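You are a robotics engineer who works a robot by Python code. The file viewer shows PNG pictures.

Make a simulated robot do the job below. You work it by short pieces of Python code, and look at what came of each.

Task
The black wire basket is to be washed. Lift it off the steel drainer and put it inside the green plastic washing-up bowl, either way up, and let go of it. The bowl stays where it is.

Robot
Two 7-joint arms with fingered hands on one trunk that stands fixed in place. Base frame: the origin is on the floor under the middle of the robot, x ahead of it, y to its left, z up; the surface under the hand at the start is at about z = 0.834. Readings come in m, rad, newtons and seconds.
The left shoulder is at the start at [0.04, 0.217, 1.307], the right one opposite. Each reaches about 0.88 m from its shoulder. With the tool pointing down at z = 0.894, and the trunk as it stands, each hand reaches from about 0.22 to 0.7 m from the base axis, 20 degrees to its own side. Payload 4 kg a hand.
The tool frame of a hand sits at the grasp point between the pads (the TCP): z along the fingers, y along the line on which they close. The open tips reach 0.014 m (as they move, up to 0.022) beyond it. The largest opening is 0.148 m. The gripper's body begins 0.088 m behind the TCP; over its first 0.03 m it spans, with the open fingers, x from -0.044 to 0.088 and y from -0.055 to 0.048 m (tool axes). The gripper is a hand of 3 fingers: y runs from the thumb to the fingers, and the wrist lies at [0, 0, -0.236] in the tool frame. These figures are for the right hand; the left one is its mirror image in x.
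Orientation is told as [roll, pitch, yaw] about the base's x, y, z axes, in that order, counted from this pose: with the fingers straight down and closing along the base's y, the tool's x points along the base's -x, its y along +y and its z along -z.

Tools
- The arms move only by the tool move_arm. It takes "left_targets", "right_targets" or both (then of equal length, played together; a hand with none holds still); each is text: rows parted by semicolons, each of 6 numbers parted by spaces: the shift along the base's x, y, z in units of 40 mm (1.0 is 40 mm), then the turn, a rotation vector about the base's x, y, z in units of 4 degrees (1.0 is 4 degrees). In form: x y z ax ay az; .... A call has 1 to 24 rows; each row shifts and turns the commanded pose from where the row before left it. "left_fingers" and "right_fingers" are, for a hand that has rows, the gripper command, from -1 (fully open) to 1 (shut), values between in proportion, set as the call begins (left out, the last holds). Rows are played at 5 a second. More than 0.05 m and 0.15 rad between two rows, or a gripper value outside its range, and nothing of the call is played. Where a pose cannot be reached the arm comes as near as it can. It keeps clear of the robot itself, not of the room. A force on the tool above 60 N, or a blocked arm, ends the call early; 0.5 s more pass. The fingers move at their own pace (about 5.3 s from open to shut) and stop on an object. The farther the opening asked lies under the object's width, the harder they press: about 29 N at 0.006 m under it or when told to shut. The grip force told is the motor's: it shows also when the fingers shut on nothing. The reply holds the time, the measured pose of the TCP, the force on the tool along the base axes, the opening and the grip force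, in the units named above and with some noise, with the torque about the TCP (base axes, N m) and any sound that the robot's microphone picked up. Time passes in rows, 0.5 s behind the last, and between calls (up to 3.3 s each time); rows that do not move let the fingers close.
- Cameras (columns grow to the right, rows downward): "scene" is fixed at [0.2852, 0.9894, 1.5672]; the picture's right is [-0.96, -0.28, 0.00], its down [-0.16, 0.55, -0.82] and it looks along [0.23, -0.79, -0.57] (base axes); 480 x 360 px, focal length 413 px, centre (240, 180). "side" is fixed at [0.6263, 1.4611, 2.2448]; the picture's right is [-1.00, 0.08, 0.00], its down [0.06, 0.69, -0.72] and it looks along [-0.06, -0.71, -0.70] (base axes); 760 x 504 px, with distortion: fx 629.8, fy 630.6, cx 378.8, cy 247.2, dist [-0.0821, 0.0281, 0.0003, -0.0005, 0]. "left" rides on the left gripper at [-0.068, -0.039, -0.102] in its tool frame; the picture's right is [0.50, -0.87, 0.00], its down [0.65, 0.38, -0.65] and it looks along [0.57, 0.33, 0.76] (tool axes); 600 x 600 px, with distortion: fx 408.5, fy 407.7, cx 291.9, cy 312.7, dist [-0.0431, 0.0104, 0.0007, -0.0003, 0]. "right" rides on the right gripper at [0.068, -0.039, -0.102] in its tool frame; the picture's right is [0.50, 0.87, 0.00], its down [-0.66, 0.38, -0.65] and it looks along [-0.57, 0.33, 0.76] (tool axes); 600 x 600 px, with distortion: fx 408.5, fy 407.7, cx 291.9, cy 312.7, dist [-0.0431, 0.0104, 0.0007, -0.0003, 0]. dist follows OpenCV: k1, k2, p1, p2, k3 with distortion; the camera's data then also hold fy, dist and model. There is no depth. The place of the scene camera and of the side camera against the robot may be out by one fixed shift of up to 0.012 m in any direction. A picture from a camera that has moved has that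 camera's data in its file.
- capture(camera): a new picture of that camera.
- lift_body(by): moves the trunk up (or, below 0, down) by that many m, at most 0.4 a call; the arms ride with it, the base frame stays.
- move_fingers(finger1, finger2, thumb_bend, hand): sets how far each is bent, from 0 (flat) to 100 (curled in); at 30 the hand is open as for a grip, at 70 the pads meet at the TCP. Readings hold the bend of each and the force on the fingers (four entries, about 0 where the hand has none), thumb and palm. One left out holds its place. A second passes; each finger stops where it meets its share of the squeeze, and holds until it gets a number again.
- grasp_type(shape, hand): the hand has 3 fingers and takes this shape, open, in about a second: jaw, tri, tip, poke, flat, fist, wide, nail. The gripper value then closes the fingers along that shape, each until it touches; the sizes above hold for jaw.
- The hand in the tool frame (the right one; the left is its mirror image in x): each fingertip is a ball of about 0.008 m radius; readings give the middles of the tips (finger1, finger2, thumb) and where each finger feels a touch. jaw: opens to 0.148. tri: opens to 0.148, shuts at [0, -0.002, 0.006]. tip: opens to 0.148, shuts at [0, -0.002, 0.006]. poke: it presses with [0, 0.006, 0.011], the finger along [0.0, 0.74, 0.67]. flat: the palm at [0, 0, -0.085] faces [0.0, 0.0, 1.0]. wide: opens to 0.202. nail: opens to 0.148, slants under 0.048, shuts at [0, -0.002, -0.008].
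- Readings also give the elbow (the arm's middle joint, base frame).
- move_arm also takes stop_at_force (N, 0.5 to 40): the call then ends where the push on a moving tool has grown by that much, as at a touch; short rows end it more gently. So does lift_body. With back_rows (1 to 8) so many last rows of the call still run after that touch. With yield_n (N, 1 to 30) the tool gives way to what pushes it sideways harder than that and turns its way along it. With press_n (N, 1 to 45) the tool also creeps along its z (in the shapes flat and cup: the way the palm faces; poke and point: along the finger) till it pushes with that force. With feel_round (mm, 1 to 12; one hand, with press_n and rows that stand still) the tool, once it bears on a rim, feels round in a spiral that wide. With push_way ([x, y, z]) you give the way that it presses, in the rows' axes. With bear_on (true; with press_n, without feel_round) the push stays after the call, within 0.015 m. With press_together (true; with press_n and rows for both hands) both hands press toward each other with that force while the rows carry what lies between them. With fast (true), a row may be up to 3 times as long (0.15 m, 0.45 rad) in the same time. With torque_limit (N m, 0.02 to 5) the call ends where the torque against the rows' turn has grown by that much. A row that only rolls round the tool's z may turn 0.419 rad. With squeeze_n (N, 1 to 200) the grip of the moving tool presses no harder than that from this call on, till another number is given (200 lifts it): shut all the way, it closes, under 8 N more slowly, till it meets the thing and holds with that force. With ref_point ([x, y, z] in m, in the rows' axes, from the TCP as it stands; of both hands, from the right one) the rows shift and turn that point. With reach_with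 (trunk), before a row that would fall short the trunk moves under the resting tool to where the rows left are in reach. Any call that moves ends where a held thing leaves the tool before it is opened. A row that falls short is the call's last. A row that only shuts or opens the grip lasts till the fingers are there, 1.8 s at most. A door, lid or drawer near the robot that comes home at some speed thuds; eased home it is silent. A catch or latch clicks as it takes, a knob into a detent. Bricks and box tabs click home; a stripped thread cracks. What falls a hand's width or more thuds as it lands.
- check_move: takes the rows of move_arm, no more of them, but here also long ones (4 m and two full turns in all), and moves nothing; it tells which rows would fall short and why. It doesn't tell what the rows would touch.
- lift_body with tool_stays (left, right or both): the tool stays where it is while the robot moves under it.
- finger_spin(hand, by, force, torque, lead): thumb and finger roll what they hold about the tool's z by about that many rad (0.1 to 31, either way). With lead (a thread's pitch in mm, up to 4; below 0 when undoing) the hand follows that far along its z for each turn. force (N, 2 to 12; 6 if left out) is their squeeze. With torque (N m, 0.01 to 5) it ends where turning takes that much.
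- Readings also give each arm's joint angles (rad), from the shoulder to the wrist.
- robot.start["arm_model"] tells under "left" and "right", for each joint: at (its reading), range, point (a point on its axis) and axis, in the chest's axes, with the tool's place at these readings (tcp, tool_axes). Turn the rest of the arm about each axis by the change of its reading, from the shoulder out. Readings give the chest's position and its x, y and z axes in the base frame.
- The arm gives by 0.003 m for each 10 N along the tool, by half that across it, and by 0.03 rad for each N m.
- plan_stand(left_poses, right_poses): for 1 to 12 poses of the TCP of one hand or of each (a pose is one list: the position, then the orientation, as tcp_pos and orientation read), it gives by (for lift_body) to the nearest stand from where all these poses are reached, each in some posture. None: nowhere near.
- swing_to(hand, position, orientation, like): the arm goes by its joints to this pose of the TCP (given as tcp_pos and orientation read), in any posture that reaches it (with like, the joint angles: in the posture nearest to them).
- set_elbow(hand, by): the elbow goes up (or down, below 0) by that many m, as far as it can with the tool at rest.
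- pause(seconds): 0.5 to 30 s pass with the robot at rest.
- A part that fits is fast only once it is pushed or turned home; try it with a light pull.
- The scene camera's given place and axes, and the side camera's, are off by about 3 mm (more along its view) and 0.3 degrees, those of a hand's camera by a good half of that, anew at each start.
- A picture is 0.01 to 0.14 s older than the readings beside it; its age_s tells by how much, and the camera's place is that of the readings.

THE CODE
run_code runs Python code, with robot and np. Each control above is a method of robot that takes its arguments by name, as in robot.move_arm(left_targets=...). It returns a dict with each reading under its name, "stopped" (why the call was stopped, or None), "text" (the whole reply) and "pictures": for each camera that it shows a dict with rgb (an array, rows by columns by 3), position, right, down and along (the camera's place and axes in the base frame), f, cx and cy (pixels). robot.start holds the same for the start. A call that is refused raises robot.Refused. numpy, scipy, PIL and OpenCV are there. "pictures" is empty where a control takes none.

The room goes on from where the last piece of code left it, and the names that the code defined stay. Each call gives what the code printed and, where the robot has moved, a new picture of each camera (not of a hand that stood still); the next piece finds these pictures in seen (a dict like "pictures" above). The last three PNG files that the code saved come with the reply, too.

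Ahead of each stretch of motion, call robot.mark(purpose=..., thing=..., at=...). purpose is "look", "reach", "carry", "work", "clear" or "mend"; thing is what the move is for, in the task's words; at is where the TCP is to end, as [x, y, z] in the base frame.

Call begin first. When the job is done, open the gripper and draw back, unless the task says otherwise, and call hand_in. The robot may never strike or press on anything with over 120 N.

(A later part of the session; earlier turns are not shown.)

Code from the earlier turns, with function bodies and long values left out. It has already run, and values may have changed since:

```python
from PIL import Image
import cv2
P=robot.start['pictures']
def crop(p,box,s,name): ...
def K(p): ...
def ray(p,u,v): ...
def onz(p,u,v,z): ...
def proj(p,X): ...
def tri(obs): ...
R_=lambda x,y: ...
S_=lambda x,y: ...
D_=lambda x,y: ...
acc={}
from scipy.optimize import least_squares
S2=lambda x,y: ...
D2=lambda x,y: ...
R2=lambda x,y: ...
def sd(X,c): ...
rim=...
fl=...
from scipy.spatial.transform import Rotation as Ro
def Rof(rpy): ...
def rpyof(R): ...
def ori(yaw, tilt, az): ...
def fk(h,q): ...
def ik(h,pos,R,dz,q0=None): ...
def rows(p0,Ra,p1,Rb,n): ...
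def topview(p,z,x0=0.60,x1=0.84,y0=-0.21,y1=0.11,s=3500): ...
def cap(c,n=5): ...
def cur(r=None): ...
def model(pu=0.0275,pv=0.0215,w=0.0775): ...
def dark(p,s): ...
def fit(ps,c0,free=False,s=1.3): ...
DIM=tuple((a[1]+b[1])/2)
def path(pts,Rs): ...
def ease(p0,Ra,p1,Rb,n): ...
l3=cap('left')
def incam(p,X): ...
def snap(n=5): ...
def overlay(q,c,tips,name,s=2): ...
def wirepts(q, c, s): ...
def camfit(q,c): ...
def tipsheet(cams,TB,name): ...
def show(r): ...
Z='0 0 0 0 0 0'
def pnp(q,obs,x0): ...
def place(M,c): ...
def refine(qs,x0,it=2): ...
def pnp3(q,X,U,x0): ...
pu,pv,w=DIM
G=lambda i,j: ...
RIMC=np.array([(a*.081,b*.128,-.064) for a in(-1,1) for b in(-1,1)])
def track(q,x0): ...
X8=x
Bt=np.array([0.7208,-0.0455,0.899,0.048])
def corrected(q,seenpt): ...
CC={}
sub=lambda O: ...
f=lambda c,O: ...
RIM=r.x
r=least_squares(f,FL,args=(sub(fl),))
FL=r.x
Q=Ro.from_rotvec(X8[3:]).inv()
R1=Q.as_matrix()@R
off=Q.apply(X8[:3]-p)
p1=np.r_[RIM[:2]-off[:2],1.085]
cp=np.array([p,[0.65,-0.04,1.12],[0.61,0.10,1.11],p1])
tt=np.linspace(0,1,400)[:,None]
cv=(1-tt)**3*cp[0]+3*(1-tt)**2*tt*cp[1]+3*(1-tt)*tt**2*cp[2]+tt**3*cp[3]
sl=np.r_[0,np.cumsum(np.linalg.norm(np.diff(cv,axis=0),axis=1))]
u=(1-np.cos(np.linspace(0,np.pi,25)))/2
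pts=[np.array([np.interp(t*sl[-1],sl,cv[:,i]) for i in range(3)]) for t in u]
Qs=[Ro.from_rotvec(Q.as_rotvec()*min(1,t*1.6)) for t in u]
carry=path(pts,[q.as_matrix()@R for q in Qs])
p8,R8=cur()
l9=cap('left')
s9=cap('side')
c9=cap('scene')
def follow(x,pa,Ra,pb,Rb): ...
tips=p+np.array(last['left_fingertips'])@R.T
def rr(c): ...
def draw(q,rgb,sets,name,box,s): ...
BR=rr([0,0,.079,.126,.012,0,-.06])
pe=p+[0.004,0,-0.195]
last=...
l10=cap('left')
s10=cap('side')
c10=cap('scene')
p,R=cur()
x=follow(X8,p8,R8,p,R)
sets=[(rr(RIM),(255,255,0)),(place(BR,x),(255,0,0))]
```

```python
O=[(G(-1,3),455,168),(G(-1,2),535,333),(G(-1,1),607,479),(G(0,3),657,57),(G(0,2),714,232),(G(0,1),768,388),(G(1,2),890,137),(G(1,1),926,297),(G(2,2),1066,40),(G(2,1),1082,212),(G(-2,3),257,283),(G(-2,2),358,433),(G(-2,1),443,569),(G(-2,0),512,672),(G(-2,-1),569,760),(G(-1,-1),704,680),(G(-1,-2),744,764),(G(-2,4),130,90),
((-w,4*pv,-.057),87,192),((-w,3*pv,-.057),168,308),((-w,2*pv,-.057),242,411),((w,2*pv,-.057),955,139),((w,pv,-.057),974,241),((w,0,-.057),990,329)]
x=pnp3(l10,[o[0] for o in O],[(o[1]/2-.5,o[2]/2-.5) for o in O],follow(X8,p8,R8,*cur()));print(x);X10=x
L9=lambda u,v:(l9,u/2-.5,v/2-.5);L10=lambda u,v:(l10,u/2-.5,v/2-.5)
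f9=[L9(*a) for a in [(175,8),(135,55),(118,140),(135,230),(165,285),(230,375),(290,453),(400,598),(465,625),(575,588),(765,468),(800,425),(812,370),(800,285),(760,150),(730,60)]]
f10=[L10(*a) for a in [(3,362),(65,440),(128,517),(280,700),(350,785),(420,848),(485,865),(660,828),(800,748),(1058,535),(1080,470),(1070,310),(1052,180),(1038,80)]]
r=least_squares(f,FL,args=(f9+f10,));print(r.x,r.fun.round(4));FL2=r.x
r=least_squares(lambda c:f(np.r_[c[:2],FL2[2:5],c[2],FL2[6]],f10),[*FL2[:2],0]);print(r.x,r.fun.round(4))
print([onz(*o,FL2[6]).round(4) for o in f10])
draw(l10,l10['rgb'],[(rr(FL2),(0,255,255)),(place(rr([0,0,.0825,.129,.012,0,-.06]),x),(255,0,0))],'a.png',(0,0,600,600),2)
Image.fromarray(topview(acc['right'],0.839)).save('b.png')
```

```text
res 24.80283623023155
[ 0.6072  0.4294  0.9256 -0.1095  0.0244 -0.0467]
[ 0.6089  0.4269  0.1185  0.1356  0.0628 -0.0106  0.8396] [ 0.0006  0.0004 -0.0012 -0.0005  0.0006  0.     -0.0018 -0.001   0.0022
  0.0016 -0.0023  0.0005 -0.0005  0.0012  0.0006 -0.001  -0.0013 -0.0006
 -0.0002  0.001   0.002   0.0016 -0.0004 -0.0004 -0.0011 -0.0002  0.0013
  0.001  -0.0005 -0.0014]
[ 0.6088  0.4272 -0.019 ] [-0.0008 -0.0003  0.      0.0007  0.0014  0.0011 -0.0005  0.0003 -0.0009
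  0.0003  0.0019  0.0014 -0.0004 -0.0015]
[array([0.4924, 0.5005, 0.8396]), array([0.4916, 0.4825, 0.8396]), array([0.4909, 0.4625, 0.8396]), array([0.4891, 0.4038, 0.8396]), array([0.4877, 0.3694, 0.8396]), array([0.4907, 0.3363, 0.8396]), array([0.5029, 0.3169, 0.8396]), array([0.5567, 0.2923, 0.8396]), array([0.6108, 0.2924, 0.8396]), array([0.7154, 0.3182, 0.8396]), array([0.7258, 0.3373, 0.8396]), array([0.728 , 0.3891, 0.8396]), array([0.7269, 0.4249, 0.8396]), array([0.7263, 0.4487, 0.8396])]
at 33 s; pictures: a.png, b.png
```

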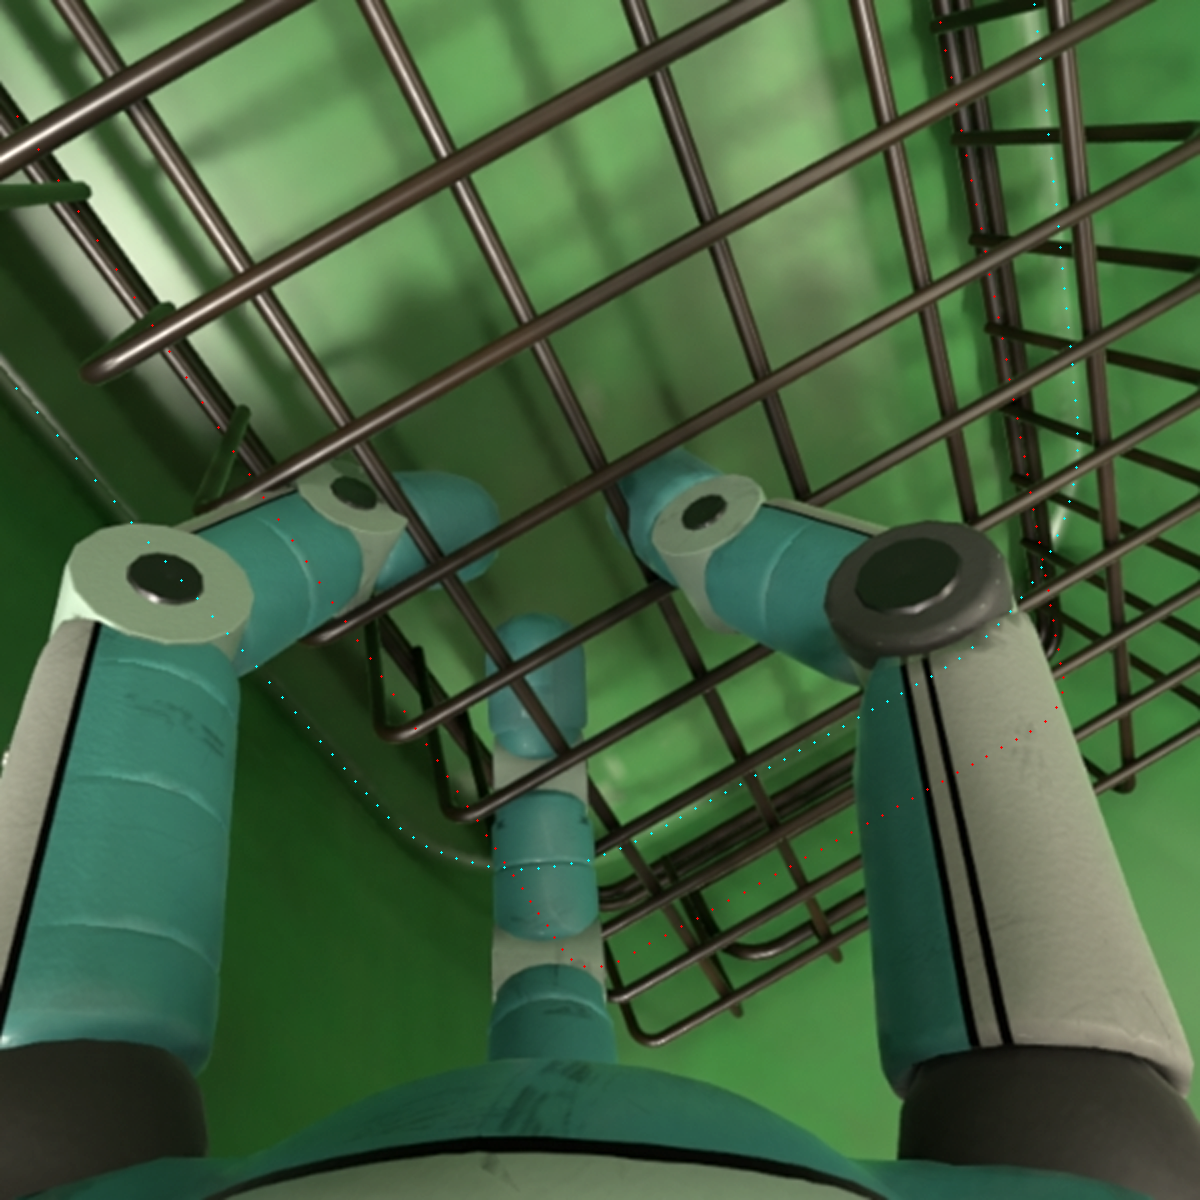

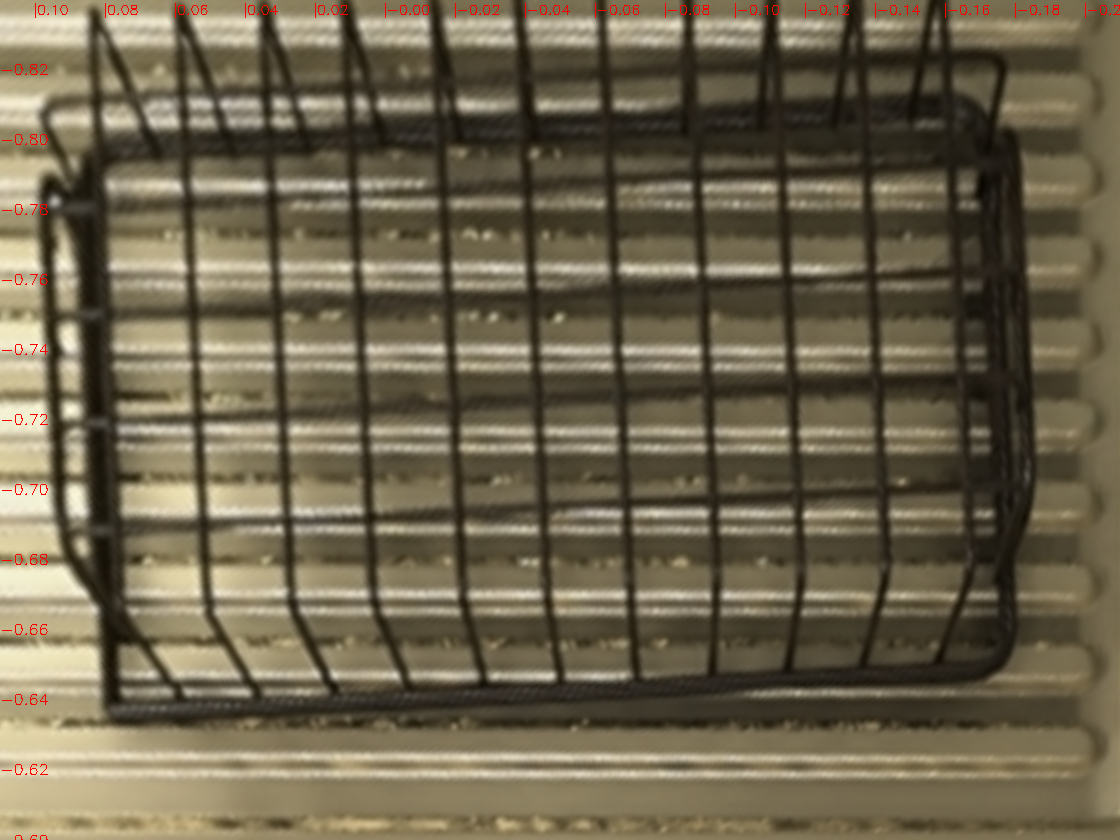

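```python
O=O[:-3]+[((w,pv,-.057),955,139),((w,0,-.057),974,241),((w,-pv,-.057),990,329)]
x=pnp3(l10,[o[0] for o in O],[(o[1]/2-.5,o[2]/2-.5) for o in O],follow(X8,p8,R8,*cur()));print(x);X10=x
for i in range(2):
    last=robot.pause(seconds=0.5);print(last['left_tcp_pos'],last['left_mean force'],last['left_ft_torque'],last['left_finger forces'])
print(place(RIMC,x)-cur()[0])
```

```text
res 5.347688958035604
[ 0.6087  0.4295  0.922   0.0008  0.0066 -0.0004]
[0.5729, 0.4346, 0.9211] [-1.71, 1.49, -2.48] [0.05, 0.14, 0.12] [9.1, 12.6, 0.0, 0.0, 14.4, 0.1]
[0.573, 0.4345, 0.9211] [-1.99, 1.18, -2.51] [0.05, 0.11, 0.07] [9.2, 12.7, 0.0, 0.0, 14.3, 0.0]
[[-0.0458 -0.1329 -0.0626]
 [-0.0456  0.1231 -0.0624]
 [ 0.1162 -0.133  -0.0637]
 [ 0.1163  0.123  -0.0635]]
at 34 s; pictures: scene, side
```

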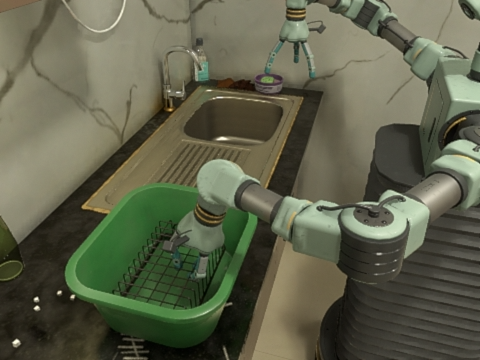

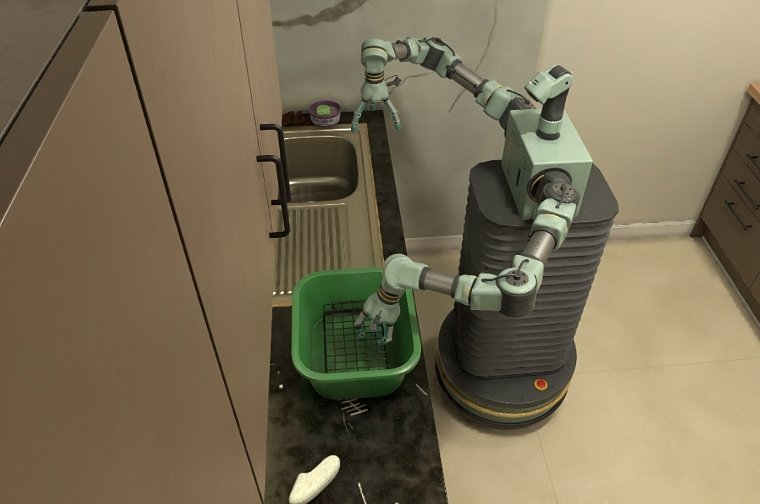

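```python
p,R=cur()
robot.mark(purpose='carry',thing='black wire basket',at=[float(v) for v in p+[-.004,.001,-.022]])
last=robot.move_arm(left_targets='; '.join(['-0.05 0.01 -0.05 0 0 0']*2+['0 0 -0.06 0 0 0']*9),stop_at_force=3.5)
show(last)
l11=cap('left');s11=cap('side');c11=cap('scene')
p,R=cur();x=follow(X8,p8,R8,p,R);print(x)
sets=[(rr(RIM),(255,255,0)),(place(BR,x),(255,0,0))]
draw(CC['scene'],c11['rgb'],sets,'c.png',(50,130,280,360),4)
draw(l11,l11['rgb'],[(rr(FL2),(0,255,255))],'a.png',(0,0,600,600),2)
```

```text
stopped in row 4 (left hand): the force on the tool changed by as much as was asked; the commanded pose now lies on the row's line, as far along as the tool got
time: 35.0
left_tcp_pos: [0.5696, 0.4353, 0.9175]
left_orientation: [-0.341, -0.034, 1.683]
left_wrist_force: [1.6, 1.3, -2.9]
left_ft_torque: [0.05, 0.01, 0.02]
left_opening: 0.0181
left_finger_force: 17.3
left_shape: fingers
left_bend: [64.0, 63.0, 68.0]
left_finger forces: [8.3, 11.9, 0.0, 0.0, 15.2, 0.1]
left_fingertips: [[-0.0137, 0.0134, 0.0054], [0.015, 0.0162, 0.0045], [0.0002, -0.016, 0.0083]]
left_touch: [[-0.0399, 0.0228, -0.0132], [0.0344, 0.0213, -0.0151], [0.0013, -0.0164, -0.0006]]
left_joint angles: [1.646, 1.103, -1.719, 1.623, -2.203, 1.461, 0.253]
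left_elbow: [0.2323, 0.528, 1.165]
left joints allow a turn about the tool's z of: [3.316, -3.142]
stopped in row 4 (left hand): the force on the tool changed by as much as was asked; the commanded pose now lies on the row's line, as far along as the tool got
[ 0.6063  0.4293  0.9224  0.0003 -0.0042 -0.008 ]
at 35 s; pictures: scene, side, c.png, a.png
```

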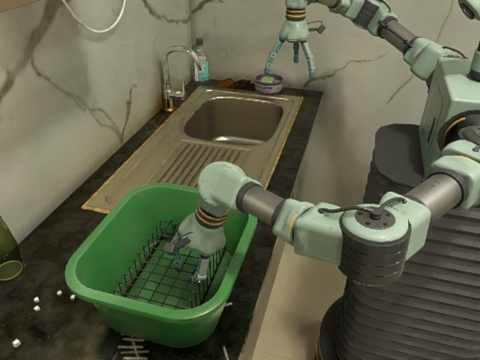

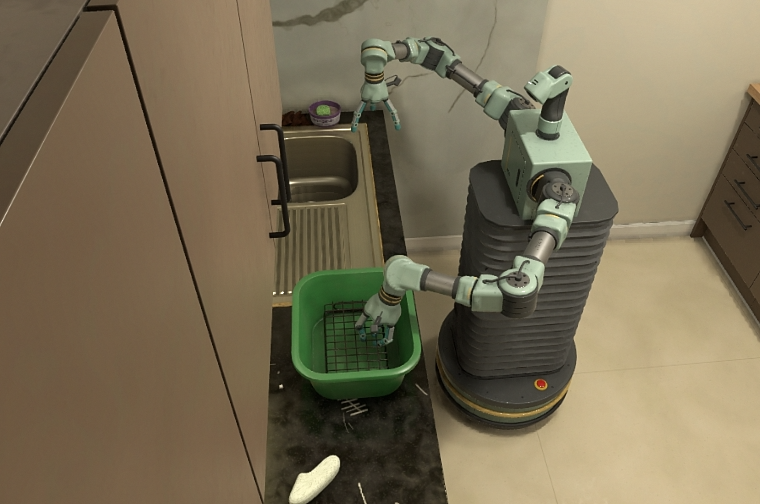

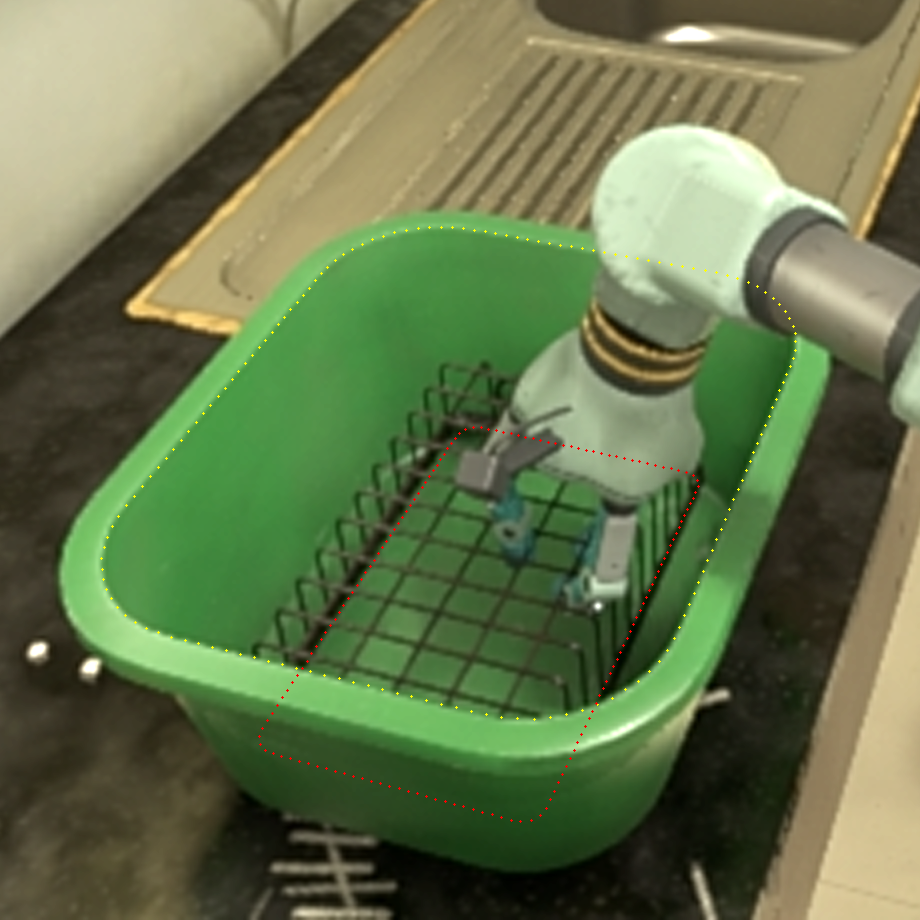

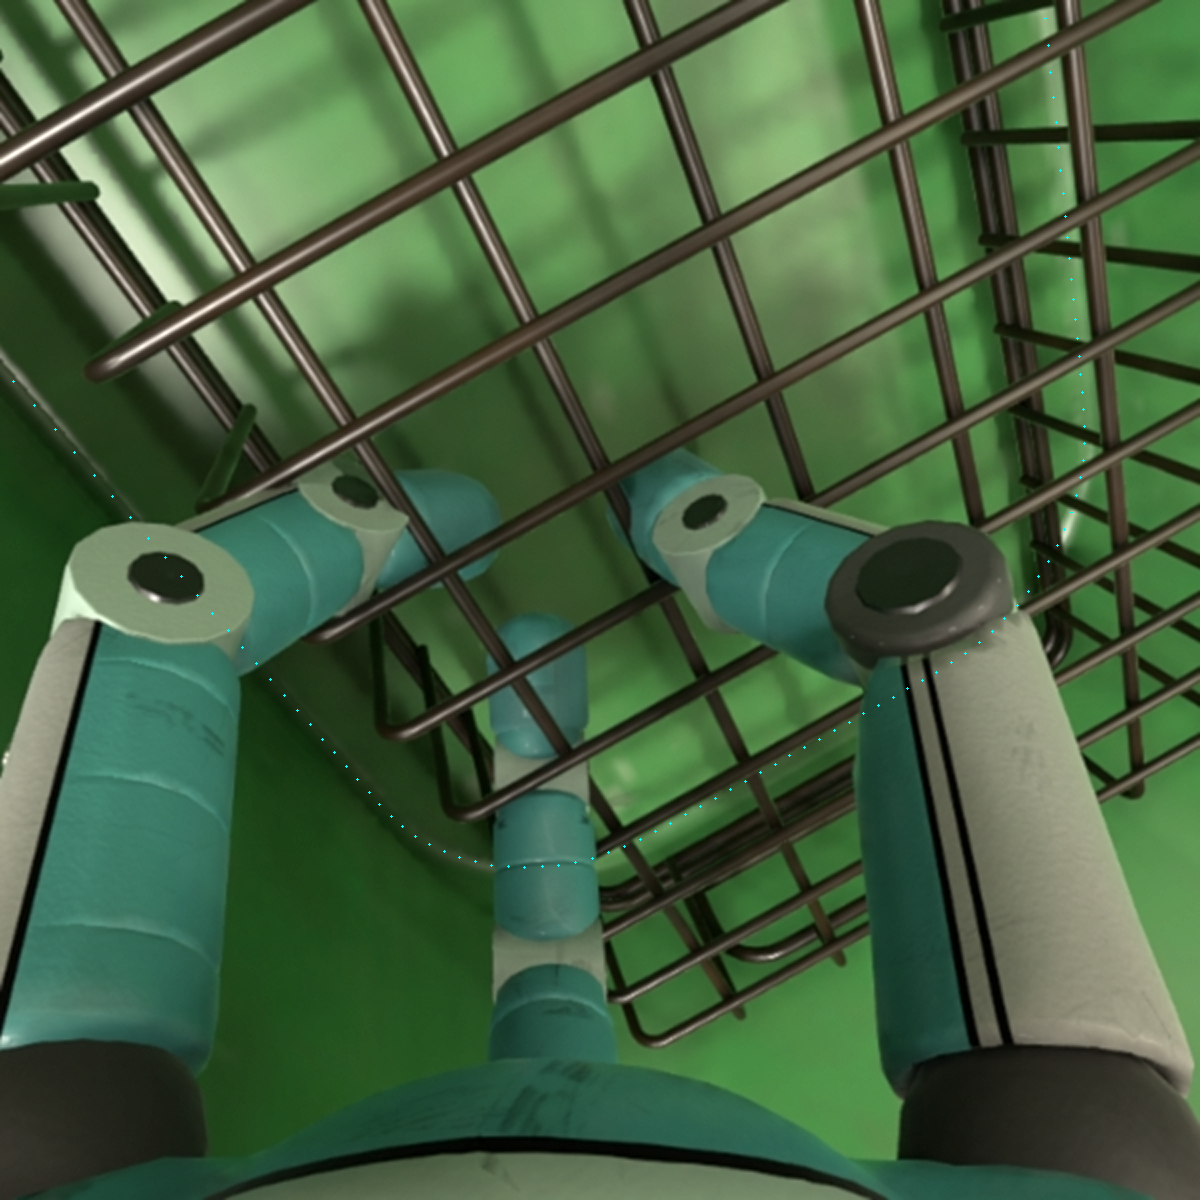

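```python
p,R=cur()
robot.mark(purpose='carry',thing='black wire basket',at=[float(v) for v in p+[.0015,.0005,-.012]])
last=robot.move_arm(left_targets='; '.join(['0.035 0.012 -0.04 0 0 0']+['0 0 -0.05 0 0 0']*10),stop_at_force=4.5)
show(last)
l12=cap('left');c12=cap('scene')
p,R=cur();x=follow(X8,p8,R8,p,R);print(x)
sets=[(rr(RIM),(255,255,0)),(place(BR,x),(255,0,0))]
draw(CC['scene'],c12['rgb'],sets,'c.png',(50,130,280,360),4)
draw(l12,l12['rgb'],[(rr(FL2),(0,255,255))],'a.png',(0,0,600,600),2)
```

```text
stopped in row 4 (left hand): the force on the tool changed by as much as was asked; the commanded pose now lies on the row's line, as far along as the tool got
time: 36.3
left_tcp_pos: [0.5711, 0.4358, 0.9166]
left_orientation: [-0.338, -0.031, 1.682]
left_wrist_force: [2.6, 0.6, -1.7]
left_ft_torque: [-0.04, 0.01, -0.03]
left_opening: 0.0182
left_finger_force: 17.3
left_shape: fingers
left_bend: [64.0, 64.0, 68.0]
left_finger forces: [7.7, 12.3, 0.0, 0.0, 15.0, 0.0]
left_fingertips: [[-0.0137, 0.0134, 0.0054], [0.015, 0.0162, 0.0045], [0.0002, -0.016, 0.0083]]
left_touch: [[-0.039, 0.0227, -0.0141], [0.0346, 0.022, -0.015], [0.0013, -0.0164, -0.001]]
left_joint angles: [1.642, 1.103, -1.716, 1.62, -2.201, 1.459, 0.25]
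left_elbow: [0.2338, 0.5297, 1.1647]
left joints allow a turn about the tool's z of: [3.316, -3.142]
stopped in row 4 (left hand): the force on the tool changed by as much as was asked; the commanded pose now lies on the row's line, as far along as the tool got
[ 0.6078  0.4298  0.9214 -0.0031 -0.0016 -0.0089]
at 36 s; pictures: scene, side, c.png, a.png
```

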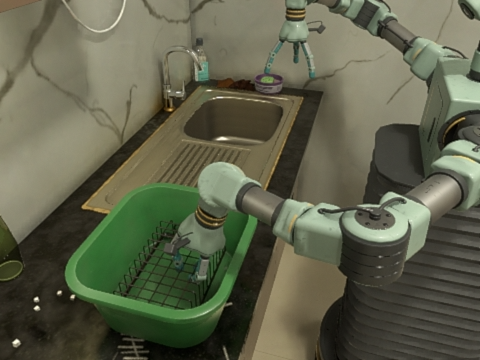

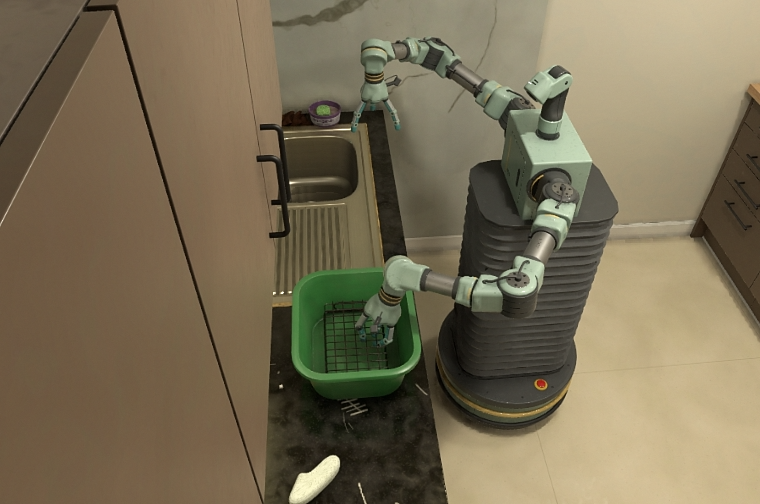

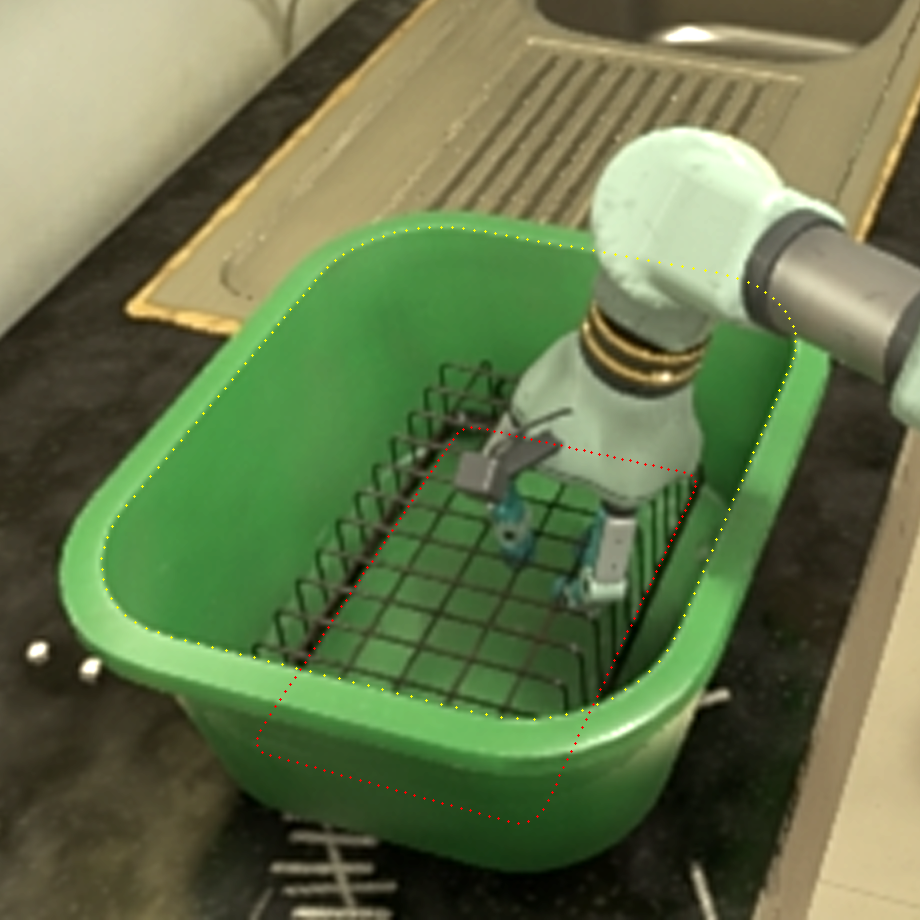

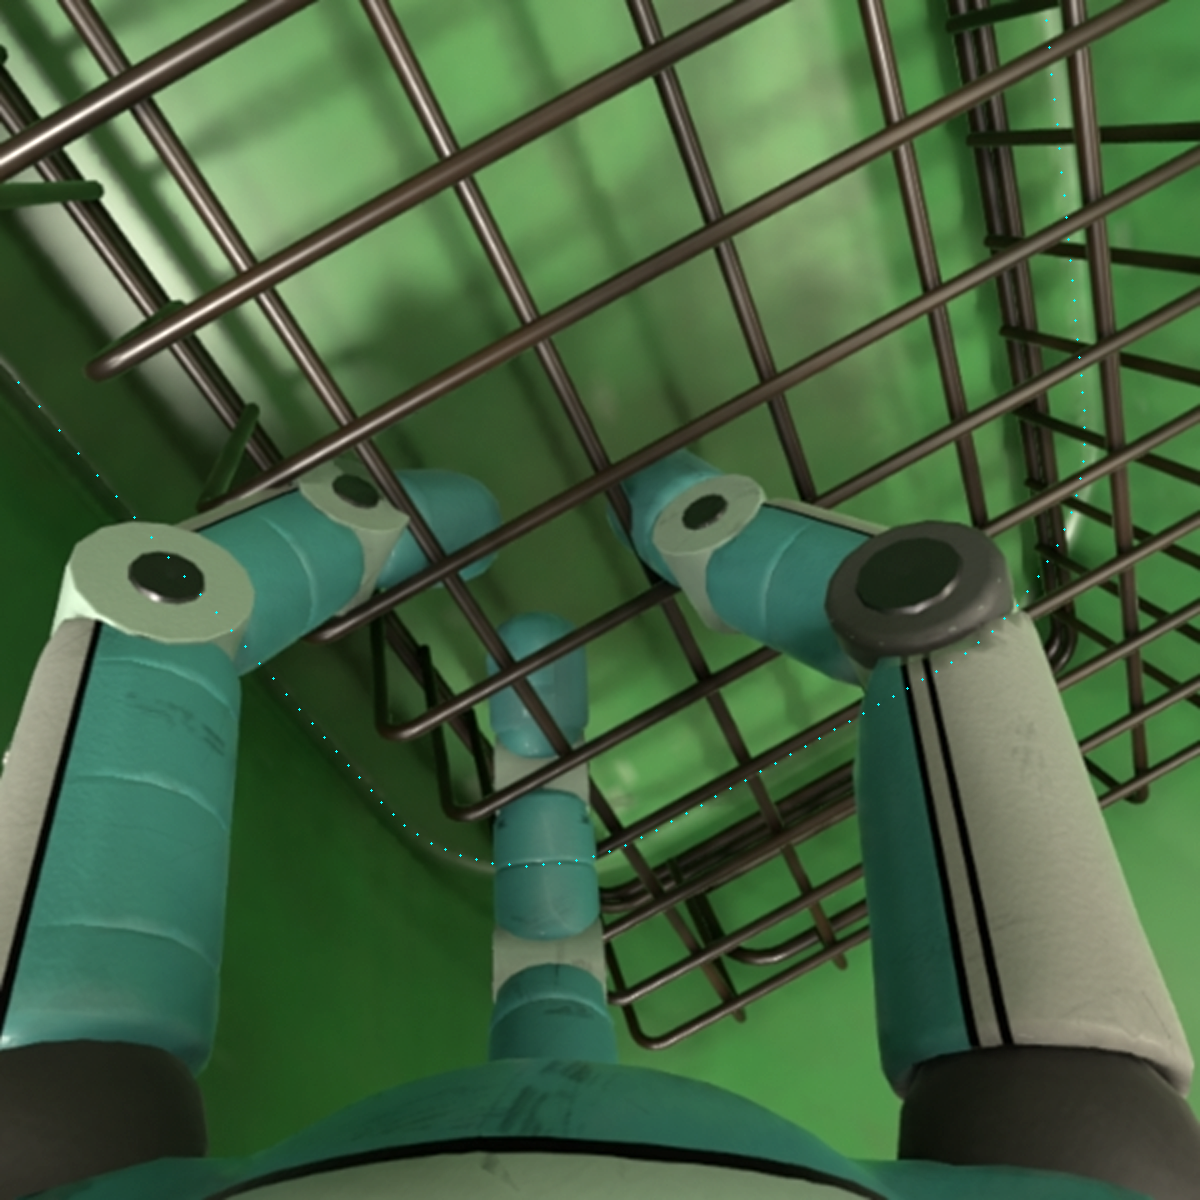

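```python
camT=dict(l3);camT.update(position=np.array([-0.0672,-0.0400,-0.1028]),right=np.array([.5,-.866,0]),down=np.array([.655,.378,-.654]),along=np.array([.566,.327,.757]))
def joint(uv,az):
    e=np.array([np.cos(az),np.sin(az),0]);n=np.array([-e[1],e[0],0]);o,r=ray(camT,*uv);n*=np.sign(n@o)
    X=o+r*(0.0088-n@o)/(n@r);return np.array([X@e,X[2]])
AZ=np.radians([150,30,-90])
J={}
for nm,az,pip,dip,tip in [('t30',2,(585,270),(570,169),(.0821,.0063)),('t47',2,(585,269),(463,215),(.0493,.0054)),('t61',2,(508,273),(382,247),(.0234,.0051)),('f66',0,(86,283),(186,242),(.0165,.0036)),('tnow',2,(453,286),(352,255),(.016,.0083)),('fnow',0,(83,288),(178,245),(.0186,.0054))]:
    a,b=joint(pip,AZ[az]),joint(dip,AZ[az]);J[nm]=np.array([a,b,tip]);d1=b-a;d2=np.array(tip)-b
    print(nm,a,b,np.linalg.norm(d1).round(4),np.linalg.norm(d2).round(4),np.degrees(np.arctan2(*d1)).round(),np.degrees(np.arctan2(*d2)).round())
O=[(G(-1,3),457,168),(G(-1,2),537,333),(G(-1,1),608,479),(G(0,3),660,56),(G(0,2),717,232),(G(0,1),771,389),(G(1,2),899,136),(G(1,1),935,299),(G(2,2),1080,38),(G(2,1),1096,213),(G(-2,3),261,282),(G(-2,2),360,432),(G(-2,1),444,568),(G(-2,0),512,670),(G(-2,-1),569,759),(G(-1,-1),706,681),(G(-1,-2),745,765),(G(-2,4),134,90),
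((-w,4*pv,-.057),99,190),((-w,3*pv,-.057),178,305),((-w,2*pv,-.057),251,409),((w,pv,-.057),972,139),((w,0,-.057),989,242),((w,-pv,-.057),1005,331))]
p,R=cur();x=pnp3(l12,[o[0] for o in O],[(o[1]/2-.5,o[2]/2-.5) for o in O],X10);print(x,np.degrees(x[3:]));X12=x
cw=dict(camT);cw['position']=p+R@camT['position']
for k in['right','down','along']: cw[k]=R@camT[k]
xb=pnp3(cw,[o[0] for o in O],[(o[1]/2-.5,o[2]/2-.5) for o in O],X10);print(xb)
QB=Ro.from_rotvec(xb[3:]).inv()
print(QB.apply(p+np.array(last['left_fingertips']+last['left_touch'])@R.T-xb[:3]))
Rk=[.0165,.0234,.0493,.0821];Jk=np.array([J[k] for k in['f66','t61','t47','t30']])
def finger(i,Rr):
    j=np.array([[np.interp(Rr,Rk,Jk[:,a,b]) for b in(0,1)] for a in range(3)])
    c=np.vstack([np.linspace(j[0],j[1],16),np.linspace(j[1],j[2],12)])
    return np.c_[c[:,0]*np.cos(AZ[i]),c[:,0]*np.sin(AZ[i]),c[:,1]]
WS={}
for j in range(-3,4): WS['c%d'%j]=np.array([(u,j*pv,0) for u in np.arange(-w+.004,.03,.001)]+[(-w,j*pv,z) for z in np.arange(-.004,-.05,-.001)])
for i in range(-2,2): WS['l%d'%i]=np.array([(i*pu,v,-.0024) for v in np.arange(-.07,.07,.001)])
from scipy.spatial.distance import cdist
def pen(Rs,d):
    out=[]
    for i in range(3):
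        F=QB.apply(p+d+finger(i,Rs[i])@R.T-xb[:3]);o={}
        for k,Wp in WS.items():
            D=cdist(F,Wp);a,b=np.unravel_index(D.argmin(),D.shape)
            if D[a,b]<.0095: o[k]=(round(9.5-D[a,b]*1000,1).item(),round(((Wp[b]-F[a])/D[a,b])[2],1).item())
        out.append(o)
    return out
print(pen([.0186,.021,.016],np.zeros(3)))
for Rr in [.022,.026,.030,.034,.038,.042,.046]:
    best=min(((sum(v[0]**2 for o in pen([Rr]*3,np.array([dx,dy,dz])) for v in o.values())+dz*150,dx,dy,dz) for dx in -(Rr-.02)+np.array([-.003,0,.003]) for dy in(-.003,0) for dz in np.arange(0,.025,.003)))
    print(Rr,np.round(best,4),pen([Rr]*3,np.array(best[1:])))
```

```text
Traceback (most recent call last):
  File "code33", line 12
    ((-w,4*pv,-.057),99,190),((-w,3*pv,-.057),178,305),((-w,2*pv,-.057),251,409),((w,pv,-.057),972,139),((w,0,-.057),989,242),((w,-pv,-.057),1005,331))]
                                                                                                                                                      ^
SyntaxError: closing parenthesis ')' does not match opening parenthesis '[' on line 11
at 36 s; pictures: none, as the robot has not moved
```

```python
camT=dict(l3);camT.update(position=np.array([-0.0672,-0.0400,-0.1028]),right=np.array([.5,-.866,0]),down=np.array([.655,.378,-.654]),along=np.array([.566,.327,.757]))
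def joint(uv,az):
    e=np.array([np.cos(az),np.sin(az),0]);n=np.array([-e[1],e[0],0]);o,r=ray(camT,*uv);n*=np.sign(n@o)
    X=o+r*(0.0088-n@o)/(n@r);return np.array([X@e,X[2]])
AZ=np.radians([150,30,-90])
J={}
for nm,az,pip,dip,tip in [('t30',2,(585,270),(570,169),(.0821,.0063)),('t47',2,(585,269),(463,215),(.0493,.0054)),('t61',2,(508,273),(382,247),(.0234,.0051)),('f66',0,(86,283),(186,242),(.0165,.0036)),('tnow',2,(453,286),(352,255),(.016,.0083)),('fnow',0,(83,288),(178,245),(.0186,.0054))]:
    a,b=joint(pip,AZ[az]),joint(dip,AZ[az]);J[nm]=np.array([a,b,tip]);d1=b-a;d2=np.array(tip)-b
    print(nm,a,b,np.linalg.norm(d1).round(4),np.linalg.norm(d2).round(4),np.degrees(np.arctan2(*d1)).round(),np.degrees(np.arctan2(*d2)).round())
O=[(G(-1,3),457,168),(G(-1,2),537,333),(G(-1,1),608,479),(G(0,3),660,56),(G(0,2),717,232),(G(0,1),771,389),(G(1,2),899,136),(G(1,1),935,299),(G(2,2),1080,38),(G(2,1),1096,213),(G(-2,3),261,282),(G(-2,2),360,432),(G(-2,1),444,568),(G(-2,0),512,670),(G(-2,-1),569,759),(G(-1,-1),706,681),(G(-1,-2),745,765),(G(-2,4),134,90),
((-w,4*pv,-.057),99,190),((-w,3*pv,-.057),178,305),((-w,2*pv,-.057),251,409),((w,pv,-.057),972,139),((w,0,-.057),989,242),((w,-pv,-.057),1005,331)]
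p,R=cur();x=pnp3(l12,[o[0] for o in O],[(o[1]/2-.5,o[2]/2-.5) for o in O],X10);print(x,np.degrees(x[3:]));X12=x
cw=dict(camT);cw['position']=p+R@camT['position']
for k in['right','down','along']: cw[k]=R@camT[k]
xb=pnp3(cw,[o[0] for o in O],[(o[1]/2-.5,o[2]/2-.5) for o in O],X10);print(xb)
QB=Ro.from_rotvec(xb[3:]).inv()
print(QB.apply(p+np.array(list(last['left_fingertips'])+list(last['left_touch']))@R.T-xb[:3]))
Rk=[.0165,.0234,.0493,.0821];Jk=np.array([J[k] for k in['f66','t61','t47','t30']])
def finger(i,Rr):
    j=np.array([[np.interp(Rr,Rk,Jk[:,a,b]) for b in(0,1)] for a in range(3)])
    c=np.vstack([np.linspace(j[0],j[1],16),np.linspace(j[1],j[2],12)])
    return np.c_[c[:,0]*np.cos(AZ[i]),c[:,0]*np.sin(AZ[i]),c[:,1]]
WS={}
for j in range(-3,4): WS['c%d'%j]=np.array([(u,j*pv,0) for u in np.arange(-w+.004,.03,.001)]+[(-w,j*pv,z) for z in np.arange(-.004,-.05,-.001)])
for i in range(-2,2): WS['l%d'%i]=np.array([(i*pu,v,-.0024) for v in np.arange(-.07,.07,.001)])
from scipy.spatial.distance import cdist
def pen(Rs,d):
    out=[]
    for i in range(3):
        F=QB.apply(p+d+finger(i,Rs[i])@R.T-xb[:3]);o={}
        for k,Wp in WS.items():
            D=cdist(F,Wp);a,b=np.unravel_index(D.argmin(),D.shape)
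            if D[a,b]<.0095: o[k]=(round(9.5-D[a,b]*1000,1).item(),round(((Wp[b]-F[a])/D[a,b])[2],1).item())
        out.append(o)
    return out
print(pen([.0186,.021,.016],np.zeros(3)))
for Rr in [.022,.026,.030,.034,.038,.042,.046]:
    best=min(((sum(v[0]**2 for o in pen([Rr]*3,np.array([dx,dy,dz])) for v in o.values())+dz*150,dx,dy,dz) for dx in -(Rr-.02)+np.array([-.003,0,.003]) for dy in(-.003,0) for dz in np.arange(0,.025,.003)))
    print(Rr,np.round(best,4),pen([Rr]*3,np.array(best[1:])))
```

```text
t30 [ 0.0636 -0.0468] [ 0.0756 -0.0172] 0.0319 0.0244 22.0 15.0
t47 [ 0.0637 -0.0466] [ 0.0524 -0.0164] 0.0322 0.022 -21.0 -8.0
t61 [ 0.0532 -0.0404] [ 0.0324 -0.0145] 0.0332 0.0216 -39.0 -25.0
f66 [ 0.0491 -0.0408] [ 0.0346 -0.0139] 0.0306 0.0252 -28.0 -46.0
tnow [ 0.0434 -0.038 ] [ 0.0244 -0.012 ] 0.0322 0.022 -36.0 -23.0
fnow [ 0.0491 -0.0424] [ 0.0361 -0.0166] 0.0289 0.0281 -27.0 -39.0
res 5.072246145278001
[ 0.607   0.4285  0.9221 -0.0092 -0.019  -0.0043] [-0.5275 -1.0872 -0.2444]
res 5.056302822906247
[ 0.6092  0.4287  0.9216 -0.01   -0.0191 -0.0042]
[[-0.0508  0.0197 -0.0129]
 [-0.0504 -0.0091 -0.0142]
 [-0.0205  0.009  -0.007 ]
 [-0.0684  0.0425  0.0037]
 [-0.0596 -0.0306  0.0016]
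 [-0.0229  0.0072  0.0019]]
[{'c1': (2.8, 0.5), 'l-2': (8.7, -0.6)}, {'c-1': (9.1, -0.2), 'l-2': (6.5, -0.4)}, {'c0': (0.6, 0.0), 'l-1': (3.5, 0.0)}]
0.022 [ 3.15  -0.005 -0.003  0.021] [{}, {}, {}]
0.026 [ 3.6   -0.009 -0.003  0.024] [{}, {}, {}]
0.03 [ 3.61  -0.013 -0.003  0.024] [{}, {'c-1': (0.1, -1.0)}, {}]
0.034 [ 0.71  -0.017 -0.003  0.003] [{}, {'c-1': (0.1, 0.4)}, {'c0': (0.5, -0.5), 'l-1': (0.0, -0.8)}]
0.038 [ 2.61  -0.021 -0.003  0.015] [{}, {'c-1': (0.6, 0.1)}, {}]
0.042 [ 2.29  -0.025 -0.003  0.015] [{}, {'c-2': (0.2, -0.2)}, {}]
0.046 [ 0.    -0.029  0.     0.   ] [{}, {}, {}]
at 36 s; pictures: none, as the robot has not moved
```

```python
p,R=cur();d=np.array([-.025,-.002,.009])
robot.mark(purpose='clear',thing='black wire basket',at=[float(v) for v in p+d])
last=robot.move_arm(left_targets=Z+'; '+rows(p,R,p+d,R,10),left_fingers=-0.08)
show(last)
l13=cap('left');c13=cap('scene');s13=cap('side')
sets=[(rr(RIM),(255,255,0)),(place(BR,X12),(255,0,0))]
draw(CC['scene'],c13['rgb'],sets,'c.png',(50,130,280,360),4);draw(CC['side'],s13['rgb'],sets,'b.png',(280,230,440,410),6)
draw(l13,l13['rgb'],[(rr(FL2),(0,255,255)),(place(model(*DIM),X12),(255,0,0))],'a.png',(0,0,600,600),2)
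```

```text
None
time: 40.0
left_tcp_pos: [0.5464, 0.4332, 0.9268]
left_orientation: [-0.342, -0.032, 1.677]
left_wrist_force: [2.4, 1.1, -0.5]
left_ft_torque: [0.01, 0.14, -0.19]
left_opening: 0.0791
left_finger_force: 0.2
left_shape: jaw
left_bend: [49.0, 49.0, 48.0]
left_finger forces: [3.1, 0.0, 0.1, 0.0, 0.1, 0.0]
left_fingertips: [[-0.0415, 0.0217, 0.0053], [0.0411, 0.0239, 0.0065], [-0.0005, -0.0483, 0.0056]]
left_touch: [[-0.0557, 0.0413, -0.0485], -, -]
left_joint angles: [1.665, 1.161, -1.716, 1.728, -2.227, 1.497, 0.276]
left_elbow: [0.2152, 0.5393, 1.1694]
left joints allow a turn about the tool's z of: [3.491, -3.142]
at 40 s; pictures: scene, left, side, c.png, b.png, a.png
```

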